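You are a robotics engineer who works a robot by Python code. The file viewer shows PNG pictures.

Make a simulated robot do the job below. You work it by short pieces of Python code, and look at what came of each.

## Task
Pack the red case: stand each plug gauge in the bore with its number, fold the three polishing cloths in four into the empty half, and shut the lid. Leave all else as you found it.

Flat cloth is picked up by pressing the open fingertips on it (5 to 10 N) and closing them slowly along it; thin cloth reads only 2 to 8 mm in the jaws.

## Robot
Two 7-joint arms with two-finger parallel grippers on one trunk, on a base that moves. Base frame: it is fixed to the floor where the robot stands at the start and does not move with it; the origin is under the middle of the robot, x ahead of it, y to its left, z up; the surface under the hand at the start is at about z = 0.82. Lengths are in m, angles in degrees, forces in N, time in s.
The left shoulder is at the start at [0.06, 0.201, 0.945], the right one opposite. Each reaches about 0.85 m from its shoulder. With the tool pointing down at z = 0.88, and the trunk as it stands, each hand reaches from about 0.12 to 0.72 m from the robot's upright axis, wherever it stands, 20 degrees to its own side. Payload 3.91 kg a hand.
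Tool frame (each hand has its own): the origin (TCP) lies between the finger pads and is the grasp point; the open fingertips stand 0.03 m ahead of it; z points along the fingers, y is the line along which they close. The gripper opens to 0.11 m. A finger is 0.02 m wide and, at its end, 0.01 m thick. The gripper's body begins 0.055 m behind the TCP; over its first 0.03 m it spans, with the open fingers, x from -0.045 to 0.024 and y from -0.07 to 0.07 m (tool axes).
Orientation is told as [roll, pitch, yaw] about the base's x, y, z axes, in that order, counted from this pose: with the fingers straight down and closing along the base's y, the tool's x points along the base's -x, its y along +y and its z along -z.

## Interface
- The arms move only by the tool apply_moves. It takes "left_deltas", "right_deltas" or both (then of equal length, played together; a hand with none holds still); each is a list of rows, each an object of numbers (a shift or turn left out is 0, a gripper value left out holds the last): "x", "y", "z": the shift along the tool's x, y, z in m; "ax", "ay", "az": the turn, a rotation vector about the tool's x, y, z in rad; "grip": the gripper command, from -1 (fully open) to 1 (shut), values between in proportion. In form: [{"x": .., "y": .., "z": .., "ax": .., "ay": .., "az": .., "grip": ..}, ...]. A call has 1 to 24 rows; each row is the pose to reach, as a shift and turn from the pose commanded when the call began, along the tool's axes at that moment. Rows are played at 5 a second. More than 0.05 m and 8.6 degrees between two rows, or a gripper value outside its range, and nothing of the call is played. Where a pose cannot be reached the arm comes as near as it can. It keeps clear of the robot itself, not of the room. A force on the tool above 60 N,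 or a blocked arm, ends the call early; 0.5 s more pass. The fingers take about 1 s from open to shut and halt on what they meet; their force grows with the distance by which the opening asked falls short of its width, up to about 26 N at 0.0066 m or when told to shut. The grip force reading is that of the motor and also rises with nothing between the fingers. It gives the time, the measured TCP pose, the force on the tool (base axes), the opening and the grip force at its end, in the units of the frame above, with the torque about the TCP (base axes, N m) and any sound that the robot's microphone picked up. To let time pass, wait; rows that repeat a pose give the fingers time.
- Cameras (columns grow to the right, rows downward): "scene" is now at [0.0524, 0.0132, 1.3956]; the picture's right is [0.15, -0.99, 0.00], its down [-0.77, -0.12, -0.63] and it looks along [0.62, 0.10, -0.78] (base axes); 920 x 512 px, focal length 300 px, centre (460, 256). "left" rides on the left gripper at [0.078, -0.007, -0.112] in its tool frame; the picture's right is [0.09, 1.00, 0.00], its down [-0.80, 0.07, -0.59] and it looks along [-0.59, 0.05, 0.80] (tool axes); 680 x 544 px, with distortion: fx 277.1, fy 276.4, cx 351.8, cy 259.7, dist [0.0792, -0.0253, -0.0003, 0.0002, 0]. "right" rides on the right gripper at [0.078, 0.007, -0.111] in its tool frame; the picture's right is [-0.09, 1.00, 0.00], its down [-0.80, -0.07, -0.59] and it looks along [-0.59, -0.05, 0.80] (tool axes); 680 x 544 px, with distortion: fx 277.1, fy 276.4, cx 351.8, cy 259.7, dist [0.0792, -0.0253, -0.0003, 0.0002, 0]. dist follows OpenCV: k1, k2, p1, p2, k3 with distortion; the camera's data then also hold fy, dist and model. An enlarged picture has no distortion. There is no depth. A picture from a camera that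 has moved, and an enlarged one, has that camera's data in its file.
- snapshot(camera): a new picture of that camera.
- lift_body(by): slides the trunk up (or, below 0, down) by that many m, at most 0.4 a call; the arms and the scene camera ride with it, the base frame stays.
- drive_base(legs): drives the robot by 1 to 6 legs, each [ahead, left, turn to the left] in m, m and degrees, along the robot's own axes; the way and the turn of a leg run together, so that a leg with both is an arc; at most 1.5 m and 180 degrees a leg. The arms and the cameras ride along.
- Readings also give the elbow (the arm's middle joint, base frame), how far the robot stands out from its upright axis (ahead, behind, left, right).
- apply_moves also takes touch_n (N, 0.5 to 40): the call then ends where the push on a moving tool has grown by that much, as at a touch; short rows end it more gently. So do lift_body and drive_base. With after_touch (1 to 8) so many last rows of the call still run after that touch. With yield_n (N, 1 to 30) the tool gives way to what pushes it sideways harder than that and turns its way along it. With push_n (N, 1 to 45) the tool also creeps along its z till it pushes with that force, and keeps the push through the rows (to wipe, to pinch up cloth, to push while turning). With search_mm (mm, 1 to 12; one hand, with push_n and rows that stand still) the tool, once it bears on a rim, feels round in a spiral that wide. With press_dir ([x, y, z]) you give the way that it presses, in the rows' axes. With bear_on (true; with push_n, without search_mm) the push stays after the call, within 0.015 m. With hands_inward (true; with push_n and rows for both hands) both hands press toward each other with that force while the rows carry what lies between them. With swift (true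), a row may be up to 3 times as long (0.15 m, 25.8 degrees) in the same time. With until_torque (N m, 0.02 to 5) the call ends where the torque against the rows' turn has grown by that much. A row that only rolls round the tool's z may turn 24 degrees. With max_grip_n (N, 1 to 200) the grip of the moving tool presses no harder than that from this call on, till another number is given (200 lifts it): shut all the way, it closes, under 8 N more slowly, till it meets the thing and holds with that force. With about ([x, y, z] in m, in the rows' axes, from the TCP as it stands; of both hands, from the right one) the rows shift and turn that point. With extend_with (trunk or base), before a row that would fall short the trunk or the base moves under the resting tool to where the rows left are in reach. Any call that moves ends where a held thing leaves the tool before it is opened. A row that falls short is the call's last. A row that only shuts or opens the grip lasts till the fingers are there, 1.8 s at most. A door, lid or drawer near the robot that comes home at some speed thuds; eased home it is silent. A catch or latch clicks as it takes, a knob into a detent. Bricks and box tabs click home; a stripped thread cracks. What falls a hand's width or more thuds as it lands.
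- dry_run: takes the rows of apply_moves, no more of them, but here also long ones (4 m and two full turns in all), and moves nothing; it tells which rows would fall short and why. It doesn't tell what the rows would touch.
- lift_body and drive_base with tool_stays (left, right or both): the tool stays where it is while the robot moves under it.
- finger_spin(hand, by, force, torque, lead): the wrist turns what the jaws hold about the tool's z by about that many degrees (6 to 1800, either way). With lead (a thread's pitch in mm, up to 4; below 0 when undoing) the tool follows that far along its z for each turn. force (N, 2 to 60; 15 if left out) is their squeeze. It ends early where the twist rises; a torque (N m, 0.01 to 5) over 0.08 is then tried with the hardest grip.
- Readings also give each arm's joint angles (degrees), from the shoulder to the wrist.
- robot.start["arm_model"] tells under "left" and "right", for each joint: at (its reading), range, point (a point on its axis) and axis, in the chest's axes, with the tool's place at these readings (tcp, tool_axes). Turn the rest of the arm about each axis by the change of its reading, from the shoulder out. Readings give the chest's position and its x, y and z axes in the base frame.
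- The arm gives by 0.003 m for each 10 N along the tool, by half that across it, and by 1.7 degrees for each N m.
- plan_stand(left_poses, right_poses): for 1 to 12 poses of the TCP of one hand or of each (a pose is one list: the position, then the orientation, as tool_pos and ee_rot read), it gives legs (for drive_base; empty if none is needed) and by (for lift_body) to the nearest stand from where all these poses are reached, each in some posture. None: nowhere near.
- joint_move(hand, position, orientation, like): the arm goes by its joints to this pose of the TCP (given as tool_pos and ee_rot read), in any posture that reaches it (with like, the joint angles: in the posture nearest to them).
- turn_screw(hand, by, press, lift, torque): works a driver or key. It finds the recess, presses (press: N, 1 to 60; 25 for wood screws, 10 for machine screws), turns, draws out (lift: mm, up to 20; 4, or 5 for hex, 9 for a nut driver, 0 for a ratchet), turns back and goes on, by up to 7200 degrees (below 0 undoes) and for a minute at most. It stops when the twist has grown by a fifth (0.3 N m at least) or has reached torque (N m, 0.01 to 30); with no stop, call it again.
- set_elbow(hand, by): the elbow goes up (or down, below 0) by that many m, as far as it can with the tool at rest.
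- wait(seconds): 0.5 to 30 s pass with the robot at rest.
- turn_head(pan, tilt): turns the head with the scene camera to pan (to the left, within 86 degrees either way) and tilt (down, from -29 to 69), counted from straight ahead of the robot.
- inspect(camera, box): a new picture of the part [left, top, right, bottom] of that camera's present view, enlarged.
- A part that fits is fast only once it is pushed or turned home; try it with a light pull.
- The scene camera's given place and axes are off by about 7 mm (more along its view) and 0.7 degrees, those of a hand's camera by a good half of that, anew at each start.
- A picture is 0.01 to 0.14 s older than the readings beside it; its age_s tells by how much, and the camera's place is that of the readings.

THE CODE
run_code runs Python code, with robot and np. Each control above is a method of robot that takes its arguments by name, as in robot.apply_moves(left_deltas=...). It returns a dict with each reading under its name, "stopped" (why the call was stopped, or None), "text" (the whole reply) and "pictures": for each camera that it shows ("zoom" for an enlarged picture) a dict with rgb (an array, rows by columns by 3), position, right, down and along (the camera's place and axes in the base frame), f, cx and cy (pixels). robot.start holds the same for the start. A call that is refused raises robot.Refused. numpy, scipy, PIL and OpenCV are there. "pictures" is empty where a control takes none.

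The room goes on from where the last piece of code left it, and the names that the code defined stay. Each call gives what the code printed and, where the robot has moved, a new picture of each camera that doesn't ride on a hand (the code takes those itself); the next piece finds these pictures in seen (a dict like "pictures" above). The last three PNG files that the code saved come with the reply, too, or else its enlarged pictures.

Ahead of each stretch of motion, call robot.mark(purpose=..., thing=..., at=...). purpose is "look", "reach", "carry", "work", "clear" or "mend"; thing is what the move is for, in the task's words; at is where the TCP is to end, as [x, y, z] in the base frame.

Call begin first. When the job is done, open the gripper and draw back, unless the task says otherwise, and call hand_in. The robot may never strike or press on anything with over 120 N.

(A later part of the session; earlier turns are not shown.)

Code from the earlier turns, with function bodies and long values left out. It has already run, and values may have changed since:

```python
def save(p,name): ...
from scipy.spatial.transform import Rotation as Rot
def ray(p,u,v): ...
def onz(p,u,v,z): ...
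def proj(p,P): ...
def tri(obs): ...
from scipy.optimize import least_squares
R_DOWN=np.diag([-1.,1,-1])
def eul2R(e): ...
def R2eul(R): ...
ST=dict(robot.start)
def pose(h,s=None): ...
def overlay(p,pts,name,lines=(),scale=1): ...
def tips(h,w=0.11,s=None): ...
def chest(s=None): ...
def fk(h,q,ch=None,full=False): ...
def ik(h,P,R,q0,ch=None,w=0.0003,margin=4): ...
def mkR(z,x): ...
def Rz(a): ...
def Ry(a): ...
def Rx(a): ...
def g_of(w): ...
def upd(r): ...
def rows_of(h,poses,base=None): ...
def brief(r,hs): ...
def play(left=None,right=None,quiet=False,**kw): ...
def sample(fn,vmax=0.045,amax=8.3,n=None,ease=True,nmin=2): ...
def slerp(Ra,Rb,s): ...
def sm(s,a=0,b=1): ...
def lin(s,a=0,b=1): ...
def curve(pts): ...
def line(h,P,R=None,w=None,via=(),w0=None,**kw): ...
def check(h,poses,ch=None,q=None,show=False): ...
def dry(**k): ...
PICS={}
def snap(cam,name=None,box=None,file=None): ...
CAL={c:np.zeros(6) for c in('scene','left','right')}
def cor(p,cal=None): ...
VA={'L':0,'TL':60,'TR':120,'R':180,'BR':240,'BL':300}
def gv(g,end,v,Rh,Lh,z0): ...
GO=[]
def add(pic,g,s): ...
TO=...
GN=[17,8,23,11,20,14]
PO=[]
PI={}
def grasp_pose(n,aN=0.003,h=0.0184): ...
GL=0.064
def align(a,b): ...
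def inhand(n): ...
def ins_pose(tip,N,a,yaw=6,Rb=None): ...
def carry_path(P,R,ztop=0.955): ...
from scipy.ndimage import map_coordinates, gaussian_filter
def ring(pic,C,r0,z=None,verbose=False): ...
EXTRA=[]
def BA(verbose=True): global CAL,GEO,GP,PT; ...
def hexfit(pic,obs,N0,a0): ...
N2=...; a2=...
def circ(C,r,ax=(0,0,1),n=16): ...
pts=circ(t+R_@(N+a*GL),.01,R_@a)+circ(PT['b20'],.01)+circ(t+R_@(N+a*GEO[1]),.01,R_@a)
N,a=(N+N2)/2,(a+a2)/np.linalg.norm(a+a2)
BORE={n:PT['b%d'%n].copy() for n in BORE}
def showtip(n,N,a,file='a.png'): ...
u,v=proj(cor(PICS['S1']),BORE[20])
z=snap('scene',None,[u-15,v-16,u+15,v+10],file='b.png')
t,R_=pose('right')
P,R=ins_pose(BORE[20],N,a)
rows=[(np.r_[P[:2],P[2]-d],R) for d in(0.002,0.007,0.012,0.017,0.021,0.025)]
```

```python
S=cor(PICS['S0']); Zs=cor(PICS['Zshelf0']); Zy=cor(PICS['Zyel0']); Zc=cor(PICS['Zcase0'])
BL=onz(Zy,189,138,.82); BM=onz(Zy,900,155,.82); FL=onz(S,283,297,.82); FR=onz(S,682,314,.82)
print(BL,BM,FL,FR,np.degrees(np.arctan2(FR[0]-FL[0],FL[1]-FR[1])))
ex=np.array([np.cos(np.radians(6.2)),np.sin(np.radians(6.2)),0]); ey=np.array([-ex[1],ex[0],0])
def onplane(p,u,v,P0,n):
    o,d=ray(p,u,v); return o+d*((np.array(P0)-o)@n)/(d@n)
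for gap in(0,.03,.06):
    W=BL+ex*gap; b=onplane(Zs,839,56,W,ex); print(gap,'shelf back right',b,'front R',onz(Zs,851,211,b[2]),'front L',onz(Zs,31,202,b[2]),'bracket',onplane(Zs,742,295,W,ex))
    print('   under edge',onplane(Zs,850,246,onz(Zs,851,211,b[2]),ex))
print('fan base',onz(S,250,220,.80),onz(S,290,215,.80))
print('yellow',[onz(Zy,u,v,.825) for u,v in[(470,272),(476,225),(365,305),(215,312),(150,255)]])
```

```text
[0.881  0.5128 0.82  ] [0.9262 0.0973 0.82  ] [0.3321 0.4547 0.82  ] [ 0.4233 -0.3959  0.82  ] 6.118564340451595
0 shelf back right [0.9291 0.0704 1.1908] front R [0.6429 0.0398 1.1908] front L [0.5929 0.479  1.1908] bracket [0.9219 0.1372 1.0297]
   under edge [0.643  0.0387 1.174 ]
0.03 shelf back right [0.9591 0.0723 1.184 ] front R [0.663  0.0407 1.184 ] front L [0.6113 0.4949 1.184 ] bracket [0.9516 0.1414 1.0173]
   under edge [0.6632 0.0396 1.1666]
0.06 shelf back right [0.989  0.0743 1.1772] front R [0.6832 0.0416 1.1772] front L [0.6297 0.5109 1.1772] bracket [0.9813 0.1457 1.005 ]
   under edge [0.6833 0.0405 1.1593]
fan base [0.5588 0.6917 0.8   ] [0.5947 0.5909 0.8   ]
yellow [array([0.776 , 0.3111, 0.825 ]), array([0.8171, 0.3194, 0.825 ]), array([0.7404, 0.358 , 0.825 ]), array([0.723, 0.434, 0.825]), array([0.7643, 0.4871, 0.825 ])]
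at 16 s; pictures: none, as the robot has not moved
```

```python
def back_path(P,R,ztop=0.955,w=.0342):
    t,Ra=pose('right')
    rv=Rot.from_matrix(Ra.T@R).as_rotvec(); ang=np.linalg.norm(rv); ax=rv/ang
    if ax[2]>0: ax=-ax; ang=2*np.pi-ang
    rows=[(t+[0,0,.015],Ra,.036),(t+[-.002,0,.045],Ra,.036)]
    n=22; ww=np.ones(n); ww[-1]=.6; ww[0]=.8; cs=np.cumsum(ww)/ww.sum()
    for s in cs:
        xy=t+(P-t)*sm(s,0.0,.97)
        z=t[2]+.045+(ztop-t[2]-.045)*(1-(1-lin(s,0,.25))**2)+(P[2]-ztop)*sm(s,.55,1)
        rows.append((np.array([xy[0],xy[1],z]),Ra@Rot.from_rotvec(ax*ang*s).as_matrix(),w if s>.3 else .036))
    print('roll',np.degrees(ang),'per row',np.degrees(ang)/ww.sum())
    return rows
def release(w=.036):
    t,R_=pose('right'); return play(right=[(t,R_,w)],quiet=True)
robot.mark(purpose='clear',thing='plug gauge 20',at=(pose('right')[0]+[0,0,.045]).tolist())
release()
P,R=grasp_pose(17,h=.0182)
pr=back_path(P+[0,0,.045],R)
pl=line('left',np.array([0.52,0.44,0.99]),Ry(-30)@R_DOWN,n=12)
check('right',pr); check('left',pl); dry(right=pr,left=pl+[pl[-1]]*12)
robot.mark(purpose='reach',thing='plug gauge 17',at=P.tolist())
r=play(right=pr,left=pl)
def showg(n,file='a.png',name=None):
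    z=snap('right',name,[240,130,480,322]); overlay(cor(z),[gv(GP[n],e,v,*GEO[:3]) for e in'NP' for v in('L','TL','TR','R')],file)
showg(17,name='zr5'); snap('left','L5',file='b.png'); snap('scene','Zcase5',[530,140,680,225],file='c.png')
```

```text
roll 176.61485541881115 per row 8.253030627047249
check right n 24 err 0.0000 0.0 maxstep 7 [-44.  62.  24.  77. -83.  66. -80.]
check left n 12 err 0.0000 0.0 maxstep 3 [ 18.  13.  -5.  84.  -4.  48. -27.]
dry: every row is in reach
t=23.3 stop=None
  left p=[0.5191, 0.4394, 0.9911] e=[0.0, -30.2, -0.1] F=[0.4, -0.3, 0.2] w=0.1100 gf=0.0 q=[17, 12, -6, 84, -4, 48, -27]
  right p=[0.4703, 0.2228, 0.8939] e=[-0.1, 44.9, -179.3] F=[-0.3, 0.7, 1.1] w=0.0336 gf=0.1 q=[-44, 62, 24, 78, -84, 66, -80]
  left joints allow a turn about the tool's z of: [150.0, -210.0] | right joints allow a turn about the tool's z of: [250.0, -90.0]
at 23 s; pictures: scene, a.png, b.png, c.png
```

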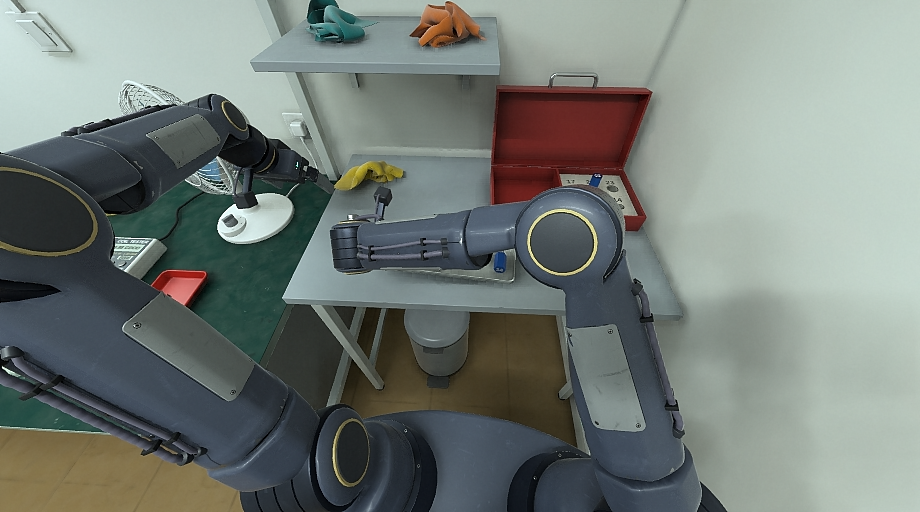

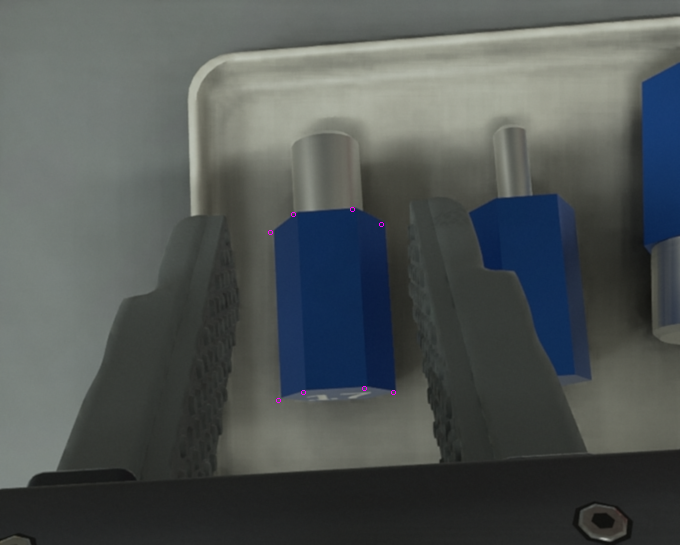

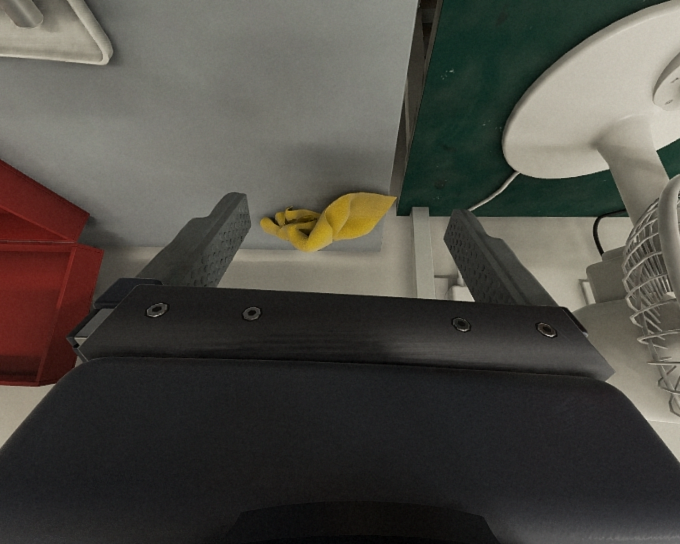

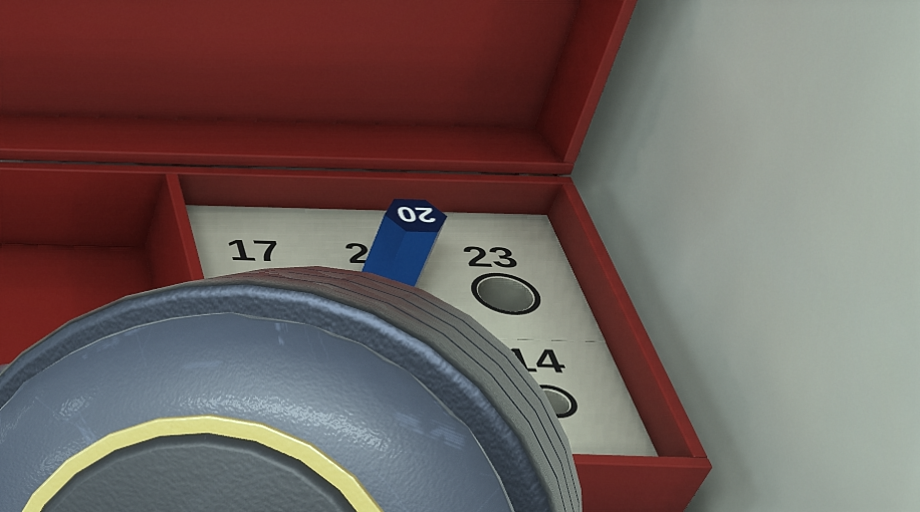

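```python
def pick(n,dy=0):
    P,R=grasp_pose(n,h=.0182); P=P+[0,dy,0]
    robot.mark(purpose='reach',thing='plug gauge %d'%n,at=P.tolist())
    r=play(right=[(P+[0,0,.03],R),(P+[0,0,.016],R),(P+[0,0,.006],R),(P,R),(P,R,0.0)])
    return r
r=pick(17,-.0004)
snap('right','zr6',[240,130,480,322],file='a.png')
N,a=inhand(17); print(N,a)
```

```text
t=24.9 stop=None
  right p=[0.4708, 0.2212, 0.8514] e=[-0.1, 45.4, -179.2] F=[-0.7, 0.6, 1.4] w=0.0266 gf=26.5 q=[-44, 65, 21, 80, -87, 62, -74]
  right joints allow a turn about the tool's z of: [250.0, -90.0]
[-0.0147 -0.0011  0.01  ] [0.7022 0.0009 0.712 ]
at 25 s; pictures: scene, a.png
```

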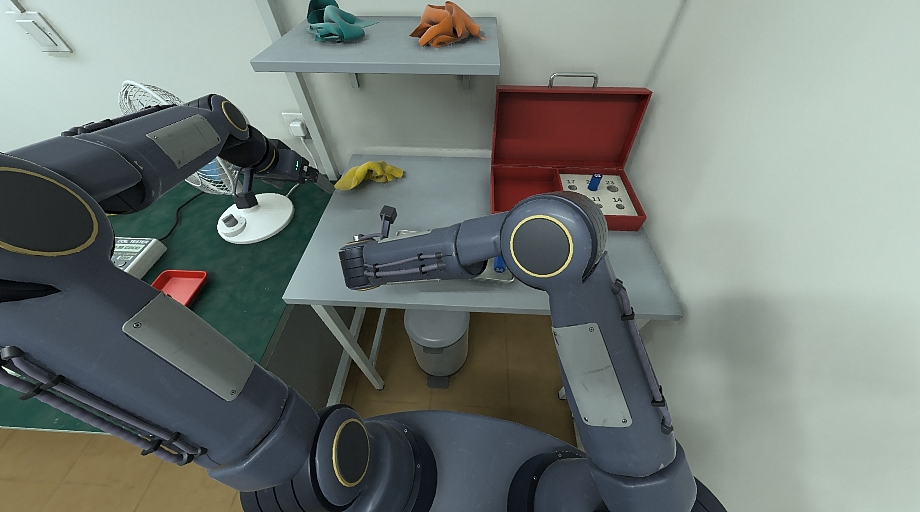

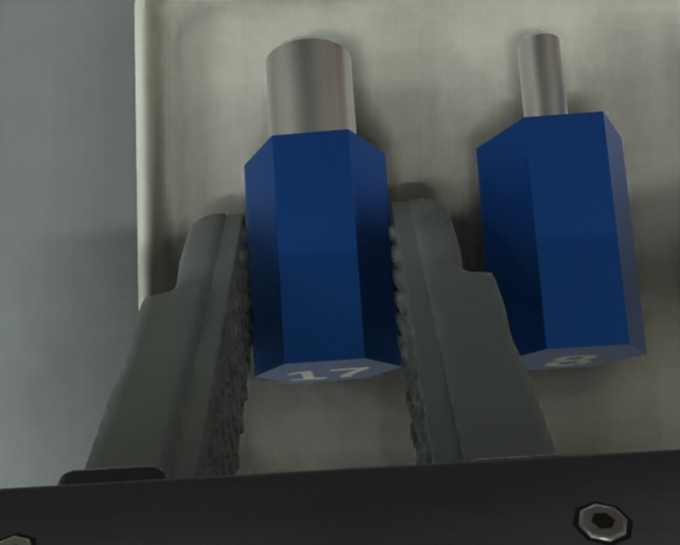

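```python
def autohex(z,N0,a0,verbose=True):
    p=cor(z); t,R=p['hand']; Rh,Lh=GEO[:2]; im=np.asarray(p['rgb']).astype(float)
    blue=gaussian_filter((im[...,2]-im[...,0])/(im.sum(2)+15),0.7)
    up0=np.cross(a0,[0,-1,0]); up0=up0*(1 if up0[2]<0 else -1); up0/=np.linalg.norm(up0); B0=np.c_[a0,np.cross(up0,a0),up0]
    def V(x,e,v):
        B=B0@Rot.from_rotvec(x[3:]).as_matrix(); th=np.radians(VA[v])
        return proj(p,t+R@(N0+B0@x[:3]+B@[Lh if e=='P' else 0,Rh*np.cos(th),Rh*np.sin(th)]))
    E=[(('P','L'),('P','TL')),(('P','TL'),('P','TR')),(('P','TR'),('P','R')),(('P','R'),('N','R')),(('N','L'),('P','L'))]
    x=np.zeros(6)
    for span in(9,4,3):
        obs=[]; cen=(V(x,'P','TL')+V(x,'N','TR'))/2
        for e in E:
            A,B=V(x,*e[0]),V(x,*e[1]); d=(B-A)/np.linalg.norm(B-A); nn=np.array([d[1],-d[0]]); nn*=np.sign(nn@(A-cen))
            for s in np.linspace(.12,.88,8 if e[0][0]==e[1][0] else 16):
                ks=np.linspace(-span,span,41); uv=A+(B-A)*s+ks[:,None]*nn
                v=map_coordinates(blue,[uv[:,1]-.5,uv[:,0]-.5],order=1); g=-np.gradient(v); i=g.argmax()
                if v[0]-v[-1]>.1: obs.append((e,uv[i]))
        def f(x):
            r=[]; vv={}
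            for e,q in obs:
                for k in e:
                    if k not in vv: vv[k]=V(x,*k)
                A,B=vv[e[0]],vv[e[1]]; d=(B-A)/np.linalg.norm(B-A); r.append(d[0]*(q-A)[1]-d[1]*(q-A)[0])
            return np.r_[r,x[2]/.0002,x[4]/.002,x[3]/.05]
        s=least_squares(f,x,loss='soft_l1',x_scale=.001); x=s.x
    N=N0+B0@x[:3]; a=(B0@Rot.from_rotvec(x[3:]).as_matrix())[:,0]
    if verbose: print('autohex shift mm',x[:3]*1000,'deg',np.degrees(x[3:]),'n',len(obs),'med',np.median(np.abs(s.fun)).round(2))
    return N,a
def hover_measure(n,N,a):
    z=snap('right',None,[240,130,480,322]); N,a=autohex(z,N,a)
    full=snap('right'); u,v=proj(cor(full),BORE[n]); zz=snap('right',None,[u-60,max(v-45,0),u+60,max(v-45,0)+96])
    uv,C,rr=ring(cor(zz),BORE[n],n/2000+.00365); print('ring - model mm',(C-BORE[n])*1000,'r',rr-n/2000)
    t,R_=pose('right'); z2=snap('right',None,[220,60,500,290])
    overlay(cor(z2),circ(t+R_@(N+a*(GL-.001)),n/2000,R_@a)+circ(C,rr),'a.png')
    return N,a,C
N=np.array([N[0],-.0001,N[2]+.0005]); a=np.array([.705,-.003,.709]); a/=np.linalg.norm(a)
N,a=autohex(PICS['zr6'],N,a)
P,R=ins_pose(BORE[17]+[0,0,.025],N,a)
path=carry_path(P,R,0.96); check('right',path)
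robot.mark(purpose='carry',thing='plug gauge 17',at=(P-[0,0,.047]).tolist())
r=play(right=path)
N,a,C=hover_measure(17,N,a)
```

```text
autohex shift mm [ 0.432  -0.589  -0.0648] deg [-0.3162 -0.0147 -0.2439] n 56 med 0.35
roll 176.28128610166274 per row 8.237443275778633
check right n 24 err 0.0000 0.0 maxstep 6 [  4.  50.  18.  58. -47.  35.  18.]
t=30.8 stop=None
  right p=[0.756, -0.1899, 0.9375] e=[-0.4, -44.5, 6.3] F=[-0.8, 0.7, -0.4] w=0.0265 gf=26.1 q=[4, 50, 18, 58, -48, 36, 18]
  right joints allow a turn about the tool's z of: [200.0, -200.0]
autohex shift mm [ 0.4317  0.9193 -0.1074] deg [-0.8336  0.0121  0.2371] n 56 med 0.36
ring - model mm [0.3315 0.0292 0.    ] r 0.003766493030349514
at 31 s; pictures: scene, a.png
```

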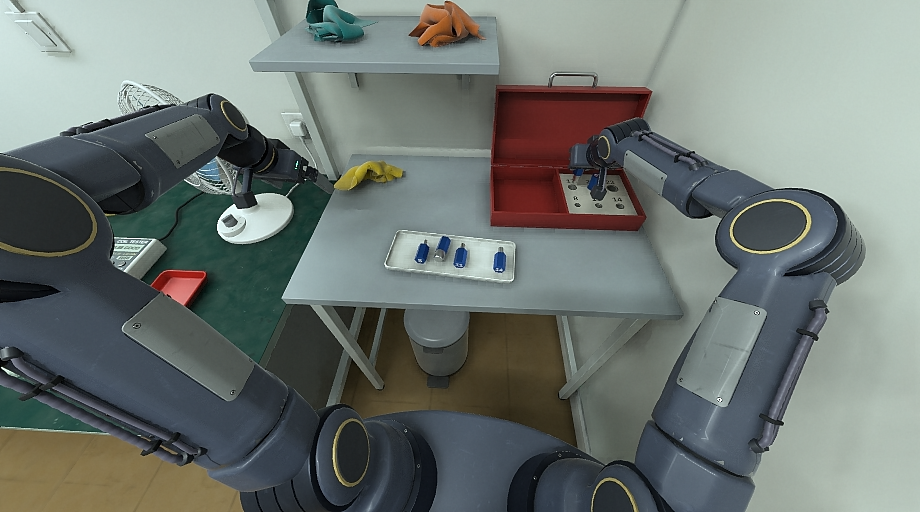

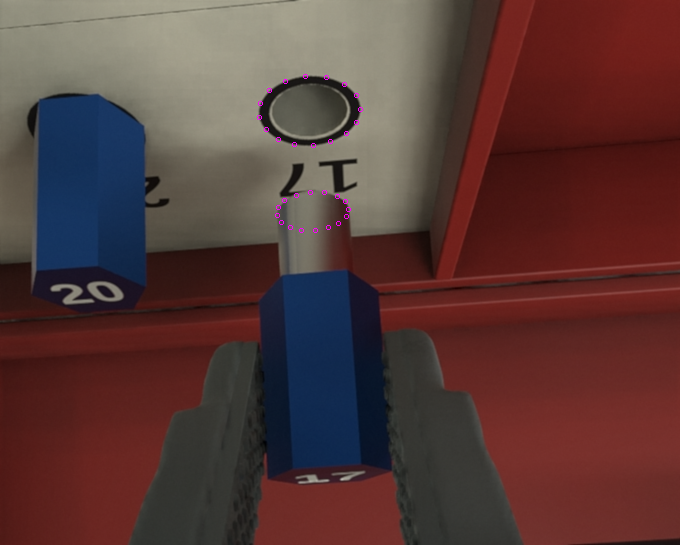

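```python
def insert(n,N,a,C,yaw=6,Rb=None):
    P,R=ins_pose(C,N,a,yaw,Rb); t,_=pose('right'); h=t[2]-P[2]
    ds=[d for d in np.arange(.020,-.0255,-.005) if d<h-.002]
    r=play(right=[(P+[0,0,d],R) for d in ds],touch_n=6)
    t,R_=pose('right'); d=(t+R_@(N+a*GL)-C)*1000; print('tip-bore mm',d)
    snap('right',None,[220,60,500,290],file='a.png'); return d
d=insert(17,N,a,C)
```

```text
t=33.1 stop=None
  right p=[0.7556, -0.19, 0.8897] e=[0.4, -45.3, 5.8] F=[2.1, 1.3, 2.9] w=0.0265 gf=26.5 q=[5, 52, 15, 63, -50, 28, 22]
  right joints allow a turn about the tool's z of: [210.0, -200.0]
tip-bore mm [  0.5385   0.0899 -22.6366]
at 33 s; pictures: scene, a.png
```

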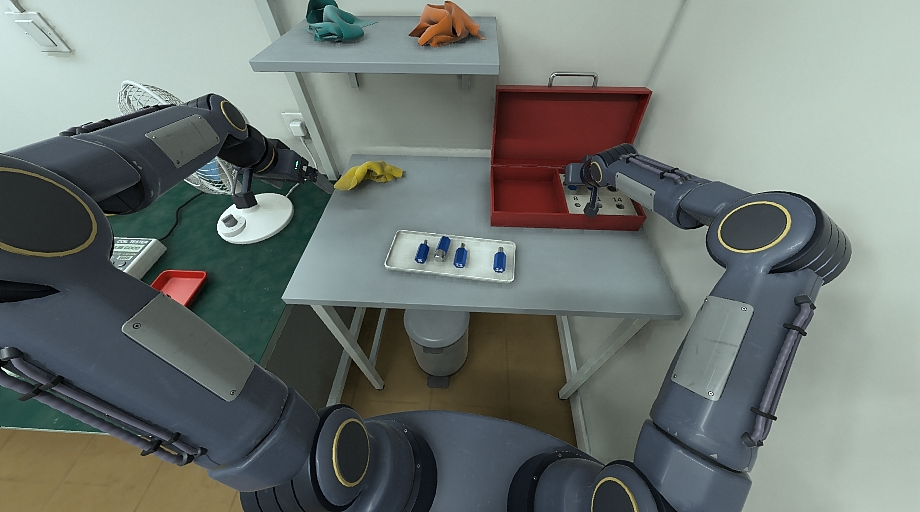

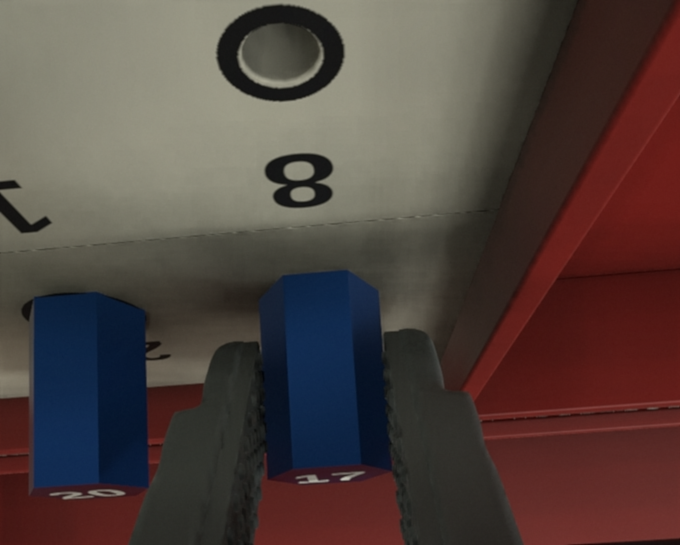

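```python
def go_next(prev,n):
    robot.mark(purpose='clear',thing='plug gauge %d'%prev,at=(pose('right')[0]+[0,0,.045]).tolist())
    release()
    P,R=grasp_pose(n,h=.0182); pr=back_path(P+[0,0,.045],R); check('right',pr)
    robot.mark(purpose='reach',thing='plug gauge %d'%n,at=P.tolist())
    r=play(right=pr); showg(n); return r
r=go_next(17,8)
```

```text
roll 176.2885937515604 per row 8.237784754745812
check right n 24 err 0.0000 0.0 maxstep 7 [-41.  55.  22.  87. -84.  63. -77.]
t=39.7 stop=None
  right p=[0.4726, 0.1769, 0.8979] e=[0.0, 44.9, -179.6] F=[-0.3, 0.5, 1.0] w=0.0335 gf=0.1 q=[-40, 56, 24, 87, -85, 64, -77]
  right joints allow a turn about the tool's z of: [250.0, -90.0]
at 40 s; pictures: scene, a.png
```

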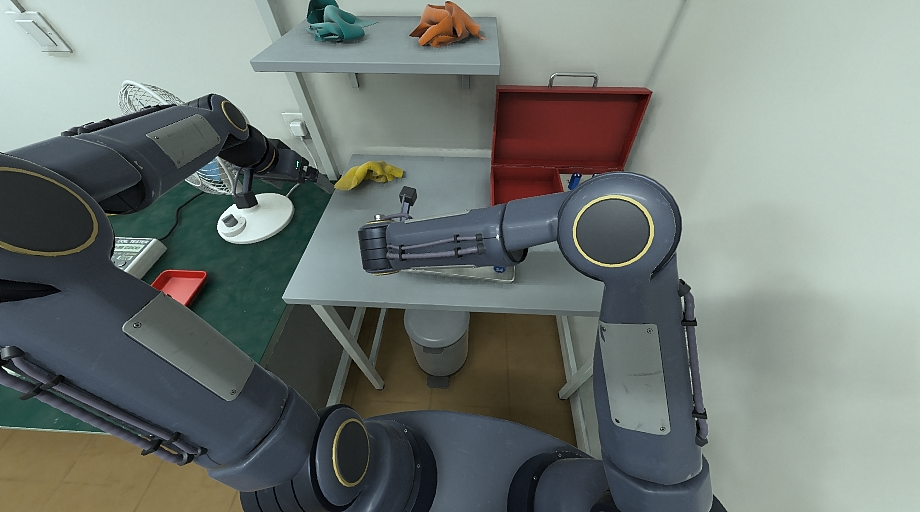

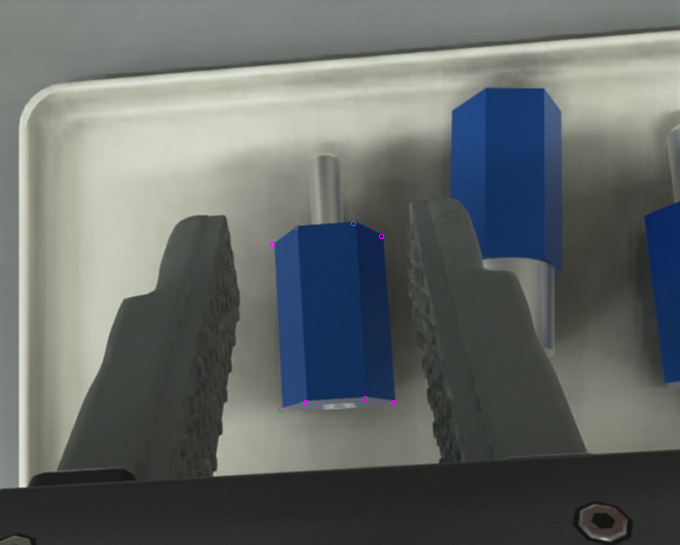

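```python
def pick_carry(n,dy=0,ztop=.972):
    r=pick(n,dy)
    assert .024<r['right_width']<.029
    N,a=inhand(n); N=np.array([N[0],-.0001,N[2]+.0005]); a=np.array([.705,-.003,.709]); a/=np.linalg.norm(a)
    N,a=autohex(snap('right',None,[240,130,480,322],file='b.png'),N,a)
    P,R=ins_pose(BORE[n]+[0,0,.028],N,a)
    path=carry_path(P,R,ztop); check('right',path)
    robot.mark(purpose='carry',thing='plug gauge %d'%n,at=(P-[0,0,.05]).tolist())
    r=play(right=path)
    return hover_measure(n,N,a)
N,a,C=pick_carry(8,.0006,.965)
```

```text
t=41.6 stop=None
  right p=[0.4712, 0.177, 0.8521] e=[0.3, 44.8, -178.9] F=[-0.3, 0.8, 0.9] w=0.0263 gf=25.4 q=[-40, 60, 21, 89, -89, 60, -71]
  right joints allow a turn about the tool's z of: [240.0, -100.0]
autohex shift mm [ 0.2295 -0.142  -0.1062] deg [ 0.1273 -0.0196 -0.6988] n 56 med 0.53
roll 176.15378903396152 per row 8.231485468876706
check right n 24 err 0.0000 0.0 maxstep 7 [  3.  36.  11.  80. -49.  26.  27.]
t=46.9 stop=None
  right p=[0.6802, -0.2002, 0.9394] e=[-0.3, -44.9, 5.8] F=[-0.1, 1.0, 0.7] w=0.0263 gf=25.6 q=[3, 36, 11, 81, -49, 26, 28]
  right joints allow a turn about the tool's z of: [220.0, -210.0]
autohex shift mm [ 0.418   0.679  -0.0558] deg [-0.3829 -0.0051  0.0539] n 48 med 0.39
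ring - model mm [-0.1645  0.6739  0.    ] r 0.0037719220556957757
at 47 s; pictures: scene, b.png, a.png
```

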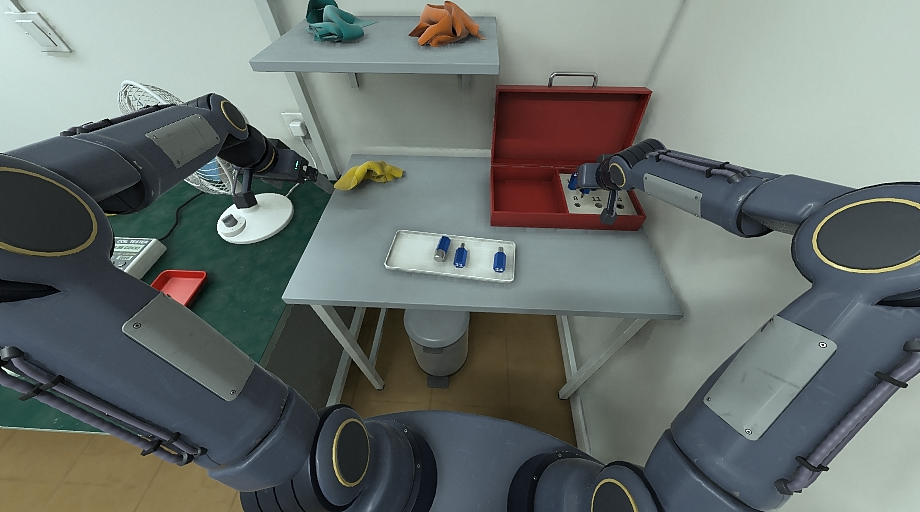

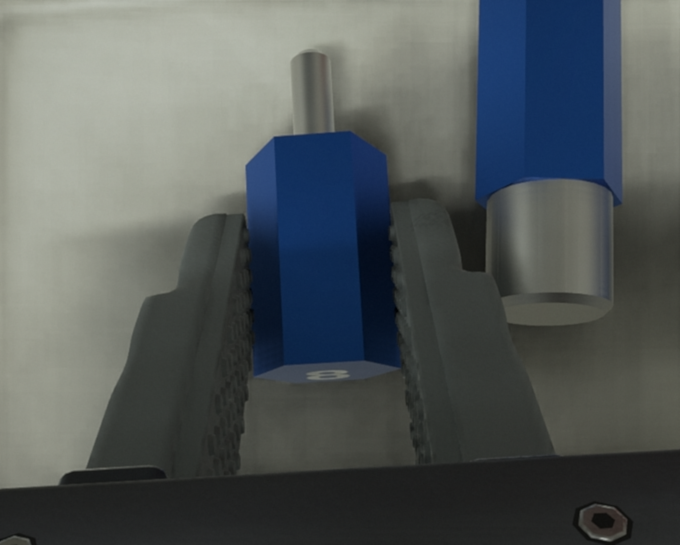

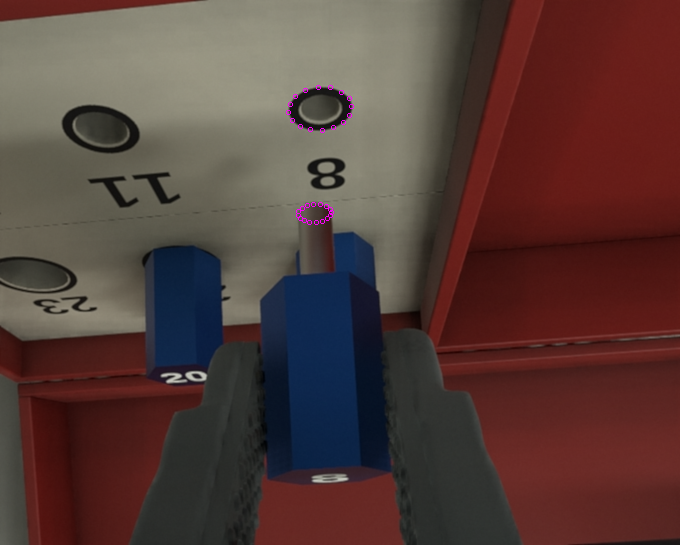

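```python
d=insert(8,N,a,C)
print(ST['right_elbow'],ST['stands out'])
z=snap('scene',None,[540,300,700,460],file='b.png')
print([onz(S,u,v,0) for u,v in[(577,445),(573,410),(560,330)]])
W=BL+ex*.03; print('corner',[onplane(S,u,v,W,ex) for u,v in[(686,2),(655,65)]])
```

```text
t=49.3 stop=None
  right p=[0.6817, -0.1972, 0.8896] e=[-1.0, -45.2, 6.9] F=[2.4, 0.6, 4.0] w=0.0263 gf=26.0 q=[0, 40, 4, 84, -54, 18, 34]
  right joints allow a turn about the tool's z of: [230.0, -220.0]
tip-bore mm [  1.0284  -0.094  -22.7542]
[0.275, -0.291, 1.189] [0.71, 0.29, 0.51, 0.36]
[array([ 0.2821, -0.4093,  0.    ]), array([ 0.4077, -0.4032,  0.    ]), array([ 0.7655, -0.3666,  0.    ])]
corner [array([ 1.0056, -0.3558,  1.2141]), array([ 1.0049, -0.3496,  1.0861])]
at 49 s; pictures: scene, a.png, b.png
```

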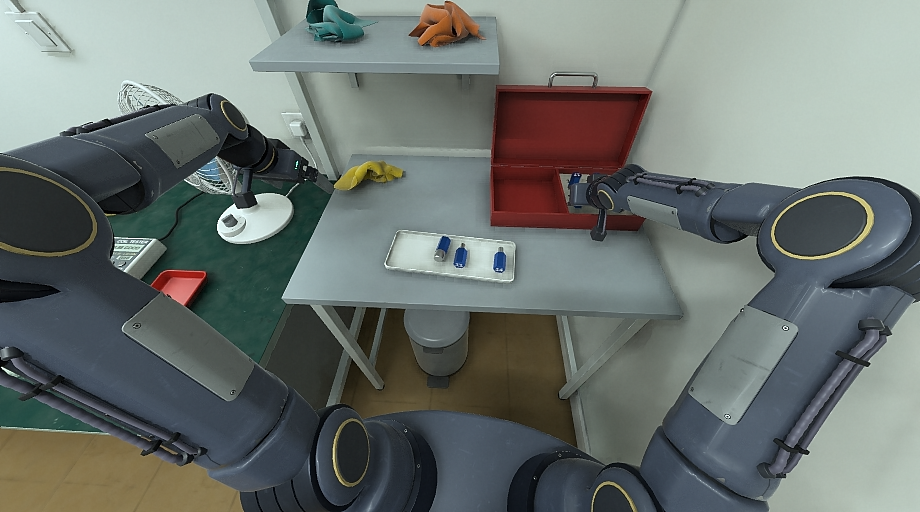

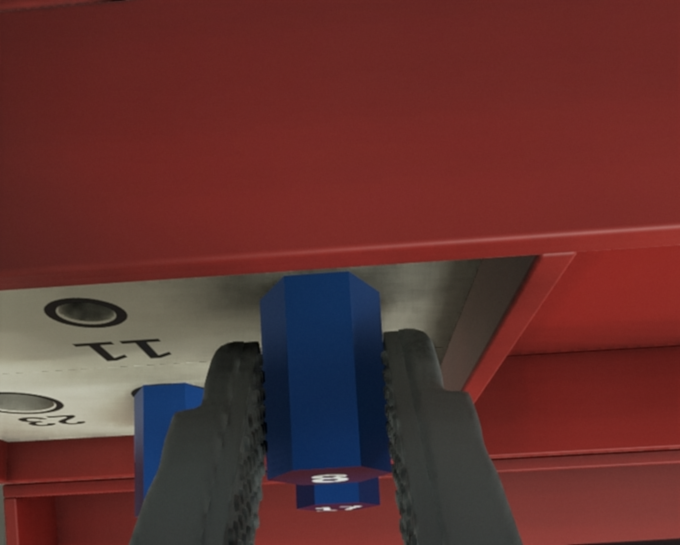

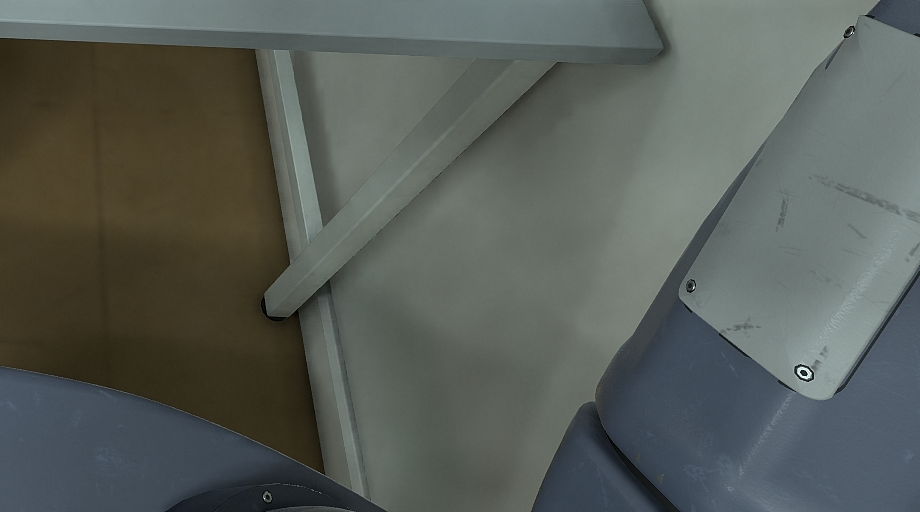

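```python
def wall_gap(P): return (np.array(P)[:2]-[1.005,-.353])@ey[:2]
def sim(h,poses,q=None,ch=None):
    q=np.array(ST[h+'_joint angles'] if q is None else q,float); out=[]
    for p in poses:
        q,e,a_=ik(h,np.array(p[0]),p[1],q,ch,w=0.001); out.append((q,e,a_,fk(h,q,ch,True)[2]))
    return out
print('now',wall_gap(ST['right_elbow']),fk('right',ST['right_joint angles'],full=True)[2][3])
sv=dict(ST)
for n in(14,11):
  for yaw in(6,-10,-20):
    P,R=grasp_pose(n,h=.0182); o=sim('right',back_path(P+[0,0,.045],R)+[(P,R)])
    ST['right_tool_pos']=P;ST['right_ee_rot']=R2eul(R)
    P2,R2=ins_pose(BORE[n]+[0,0,.028],N,a,yaw); pp=carry_path(P2,R2,.975)+[(P2-[0,0,.05],R2)]
    o2=sim('right',pp,o[-1][0]); ST.update(sv)
    print(n,yaw,'gap back %.3f carry %.3f'%(min(wall_gap(x[3][3]) for x in o),min(wall_gap(x[3][3]) for x in o2)),'wrist gap %.3f'%wall_gap(o2[-1][3][5]),np.round(o2[-1][0]),o2[-1][3][3])
```

```text
now 0.1404768894316802 [ 0.2759 -0.291   1.1889]
roll 175.44553981643966 per row 8.198389711048582
roll 175.73255964144835 per row 8.211801852404127
14 6 gap back 0.126 carry 0.085 wrist gap 0.080 [ 16.  40.  11.  76. -30.  20.  -1.] [ 0.2677 -0.348   1.1675]
roll 175.44553981643966 per row 8.198389711048582
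roll 187.05448531052116 per row 8.740863799557063
14 -10 gap back 0.126 carry 0.112 wrist gap 0.125 [  6.  40.   3.  78. -59.  23.  44.] [ 0.2766 -0.3127  1.1791]
roll 175.44553981643966 per row 8.198389711048582
roll 194.10264225898646 per row 9.070216927990021
14 -20 gap back 0.126 carry 0.118 wrist gap 0.152 [  6.  42.   8.  77. -74.  33.  65.] [ 0.2852 -0.3101  1.1722]
roll 175.62943583940756 per row 8.206982983149885
roll 175.9170258103359 per row 8.220421766838125
11 6 gap back 0.128 carry 0.108 wrist gap 0.136 [  8.  39.   7.  81. -40.  18.  14.] [ 0.2718 -0.3185  1.1807]
roll 175.62943583940756 per row 8.206982983149885
roll 187.23871503689776 per row 8.749472665275595
11 -10 gap back 0.128 carry 0.136 wrist gap 0.180 [ -1.  41.   1.  81. -67.  25.  57.] [ 0.2802 -0.2864  1.1867]
roll 175.62943583940756 per row 8.206982983149885
roll 194.2858011609382 per row 9.078775755184028
11 -20 gap back 0.128 carry 0.145 wrist gap 0.207 [ -1.  43.   5.  79. -76.  36.  73.] [ 0.2901 -0.2812  1.1792]
at 49 s; pictures: none, as the robot has not moved
```

```python
def roll_split(ang):
    n=22 if np.degrees(ang)/21.4<8.45 else 23
    w=np.ones(n); w[-1]=.6; w[0]=.8; assert np.degrees(ang)/w.sum()<8.58
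    return n,np.cumsum(w)/w.sum()
def carry_path(P,R,ztop=0.955):
    t,Ra=pose('right')
    rv=Rot.from_matrix(Ra.T@R).as_rotvec(); ang=np.linalg.norm(rv); ax=rv/ang
    if ax[2]<0: ax=-ax; ang=2*np.pi-ang
    n,cs=roll_split(ang); h=.036 if n==22 else .026
    rows=[(t+[0,0,.012],Ra),(t+[0,0,h],Ra)][n-22:]
    for s in cs:
        xy=t+(P-t)*sm(s,0.02,.97)
        z=t[2]+h+(ztop-t[2]-h)*(1-(1-lin(s,0,.4))**2)+(P[2]-ztop)*sm(s,.8,1)
        rows.append((np.array([xy[0],xy[1],z]),Ra@Rot.from_rotvec(ax*ang*s).as_matrix()))
    return rows
def back_path(P,R,ztop=0.958,w=.0342):
    t,Ra=pose('right')
    rv=Rot.from_matrix(Ra.T@R).as_rotvec(); ang=np.linalg.norm(rv); ax=rv/ang
    if ax[2]>0: ax=-ax; ang=2*np.pi-ang
    n,cs=roll_split(ang); h=.045 if n==22 else .038
    rows=[(t+[0,0,.015],Ra,.036),(t+[0,0,h],Ra,.036)][n-22:]
    for s in cs:
        xy=t+(P-t)*sm(s,0.0,.97)
        z=t[2]+h+(ztop-t[2]-h)*(1-(1-lin(s,0,.2))**2)+(P[2]-ztop)*sm(s,.55,1)
        rows.append((np.array([xy[0],xy[1],z]),Ra@Rot.from_rotvec(ax*ang*s).as_matrix(),w if s>.3 else .036))
    return rows
r=go_next(8,14)
```

```text
check right n 24 err 0.0000 0.0 maxstep 7 [-22.  33.  21. 116. -94.  49. -74.]
t=55.6 stop=None
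  right p=[0.4717, -0.0085, 0.8956] e=[0.3, 45.0, -179.2] F=[-0.3, 0.7, 0.9] w=0.0333 gf=0.1 q=[-21, 33, 22, 117, -94, 49, -73]
  right joints allow a turn about the tool's z of: [240.0, -100.0]
at 56 s; pictures: scene, a.png
```

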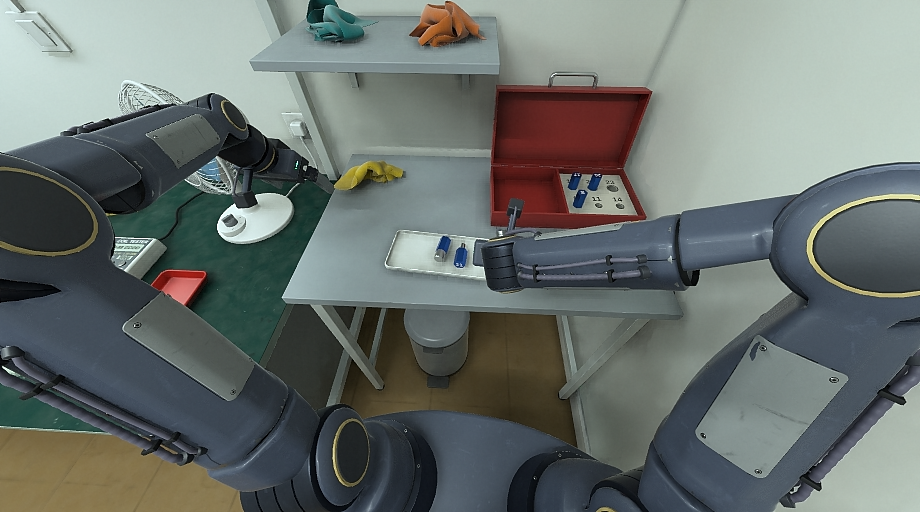

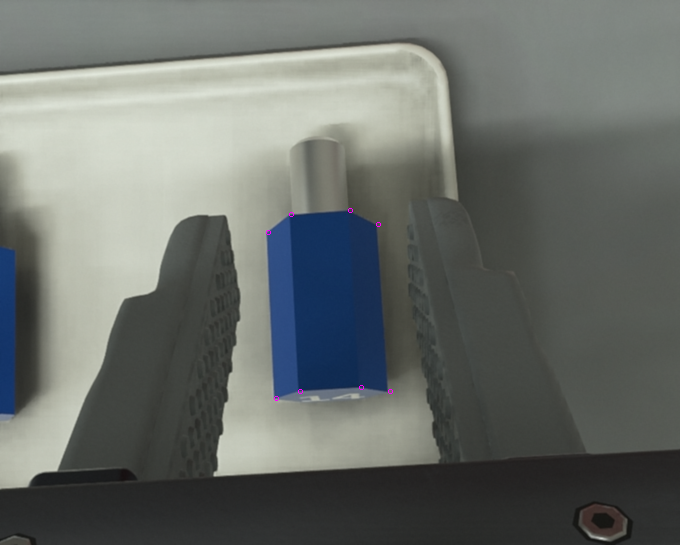

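```python
def pick_carry(n,dy=0,ztop=.972,yaw=6):
    r=pick(n,dy)
    assert .024<r['right_width']<.029
    N,a=inhand(n); N=np.array([N[0],-.0001,N[2]+.0005]); a=np.array([.705,-.003,.709]); a/=np.linalg.norm(a)
    N,a=autohex(snap('right',None,[240,130,480,322]),N,a)
    P,R=ins_pose(BORE[n]+[0,0,.028],N,a,yaw)
    path=carry_path(P,R,ztop); o=sim('right',path); g=min(wall_gap(x[3][3]) for x in o); print('elbow gap',g); assert g>.095
    robot.mark(purpose='carry',thing='plug gauge %d'%n,at=(P-[0,0,.05]).tolist())
    r=play(right=path); print(r['stands out'],r['right_elbow'])
    return hover_measure(n,N,a)
N,a,C=pick_carry(14,.0003,.968,-14)
```

```text
t=57.5 stop=None
  right p=[0.4729, -0.0077, 0.8529] e=[-0.4, 44.8, -179.8] F=[-0.3, 0.6, 1.0] w=0.0265 gf=25.7 q=[-21, 39, 19, 119, -104, 48, -63]
  right joints allow a turn about the tool's z of: [240.0, -110.0]
autohex shift mm [ 0.0007 -0.562  -0.2909] deg [-0.3129 -0.012  -0.1754] n 56 med 0.64
elbow gap 0.11263502901016469
t=62.7 stop=None
  right p=[0.6921, -0.3034, 0.9395] e=[-0.2, -45.2, -14.0] F=[-0.5, 0.9, 0.6] w=0.0265 gf=25.9 q=[7, 36, 8, 76, -60, 32, 46]
  right joints allow a turn about the tool's z of: [200.0, -220.0]
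[0.72, 0.29, 0.51, 0.38] [0.26, -0.317, 1.192]
autohex shift mm [ 0.3755  1.0721 -0.0497] deg [-1.6219 -0.0055 -0.3831] n 56 med 0.36
ring - model mm [-0.8604  0.8155  0.    ] r 0.003752721920689717
at 63 s; pictures: scene, a.png
```

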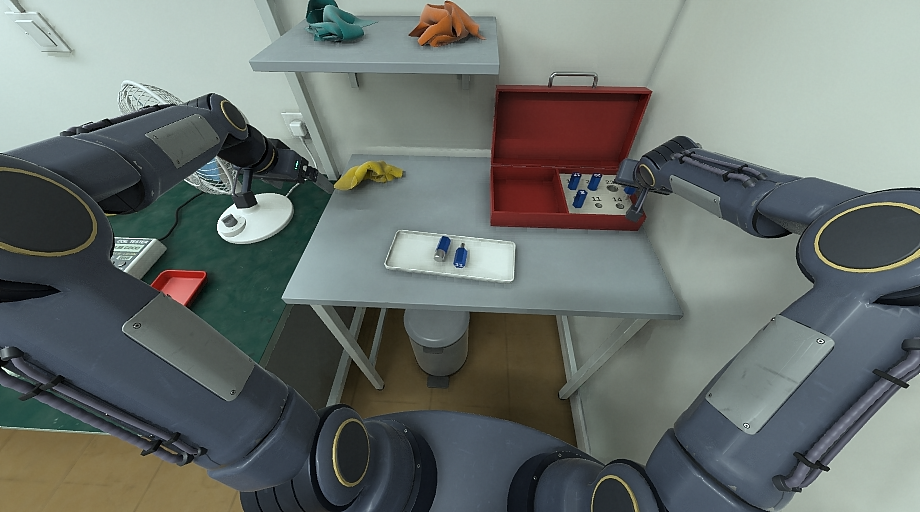

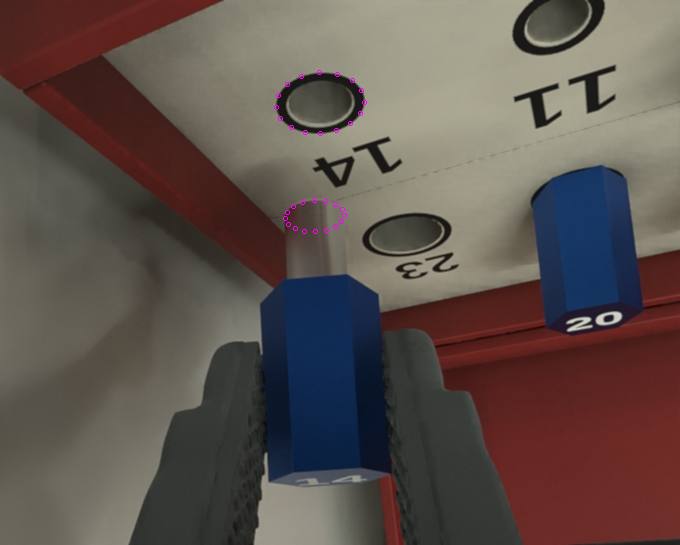

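```python
d=insert(14,N,a,C,-14)
assert d[2]<-20.5
snap('right',None,[220,60,500,290],file='b.png')
r=go_next(14,11)
```

```text
t=65.3 stop=None
  right p=[0.6931, -0.3, 0.8892] e=[-0.3, -45.1, -13.7] F=[2.3, 0.7, 4.4] w=0.0265 gf=25.8 q=[6, 40, 4, 79, -67, 26, 55]
  right joints allow a turn about the tool's z of: [210.0, -230.0]
tip-bore mm [  1.3916   0.2835 -22.9586]
check right n 24 err 0.0000 0.0 maxstep 9 [-32.  44.  21. 104. -88.  56. -74.]
t=72.4 stop=None
  right p=[0.4705, 0.0839, 0.8962] e=[-0.4, 44.9, -179.5] F=[-0.3, 0.8, 1.1] w=0.0335 gf=0.1 q=[-32, 43, 21, 104, -88, 56, -73]
  right joints allow a turn about the tool's z of: [240.0, -90.0]
at 72 s; pictures: scene, b.png, a.png
```

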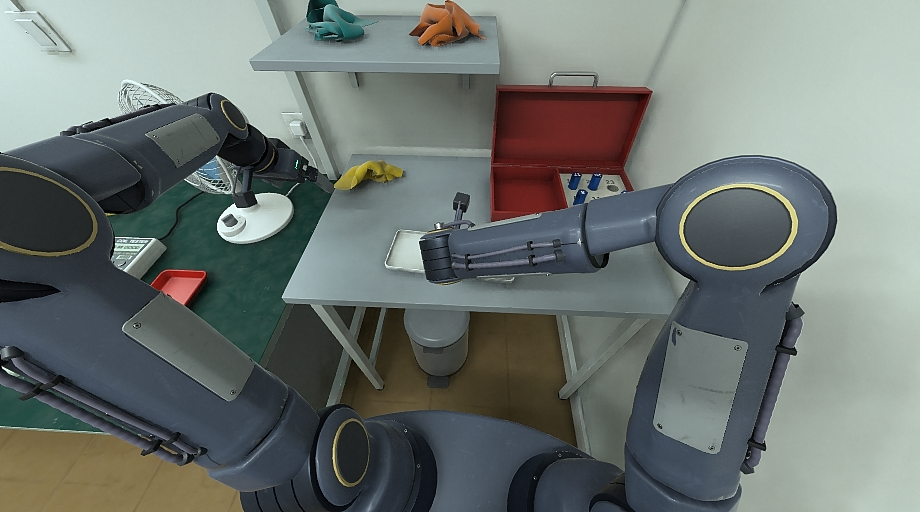

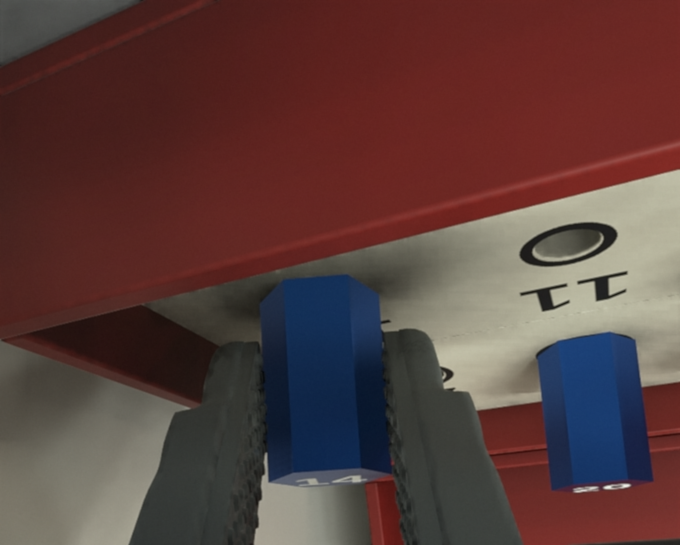

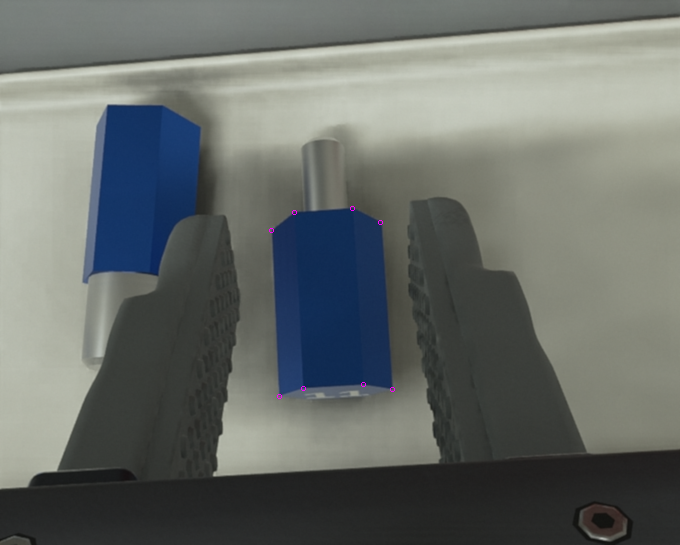

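```python
N,a,C=pick_carry(11,-.0003,.972,3)
```

```text
t=74.5 stop=None
  right p=[0.4718, 0.0838, 0.8523] e=[0.3, 45.3, -179.0] F=[-0.4, 1.0, 1.0] w=0.0265 gf=26.2 q=[-33, 48, 18, 106, -96, 54, -65]
  right joints allow a turn about the tool's z of: [240.0, -100.0]
autohex shift mm [ 0.0966 -0.3797 -0.3771] deg [-0.1102  0.0025 -0.445 ] n 56 med 0.47
elbow gap 0.11383646757451311
t=79.7 stop=None
  right p=[0.6863, -0.2547, 0.9391] e=[-0.2, -44.4, 3.1] F=[-0.8, 0.8, 0.5] w=0.0265 gf=26.1 q=[6, 35, 8, 78, -39, 26, 17]
  right joints allow a turn about the tool's z of: [220.0, -200.0]
[0.72, 0.29, 0.51, 0.38] [0.254, -0.316, 1.197]
autohex shift mm [ 0.4239  1.1216 -0.1013] deg [-0.0469  0.0202 -0.1313] n 45 med 0.39
ring - model mm [-0.5267  0.488   0.    ] r 0.00375097697148157
at 80 s; pictures: scene, a.png
```

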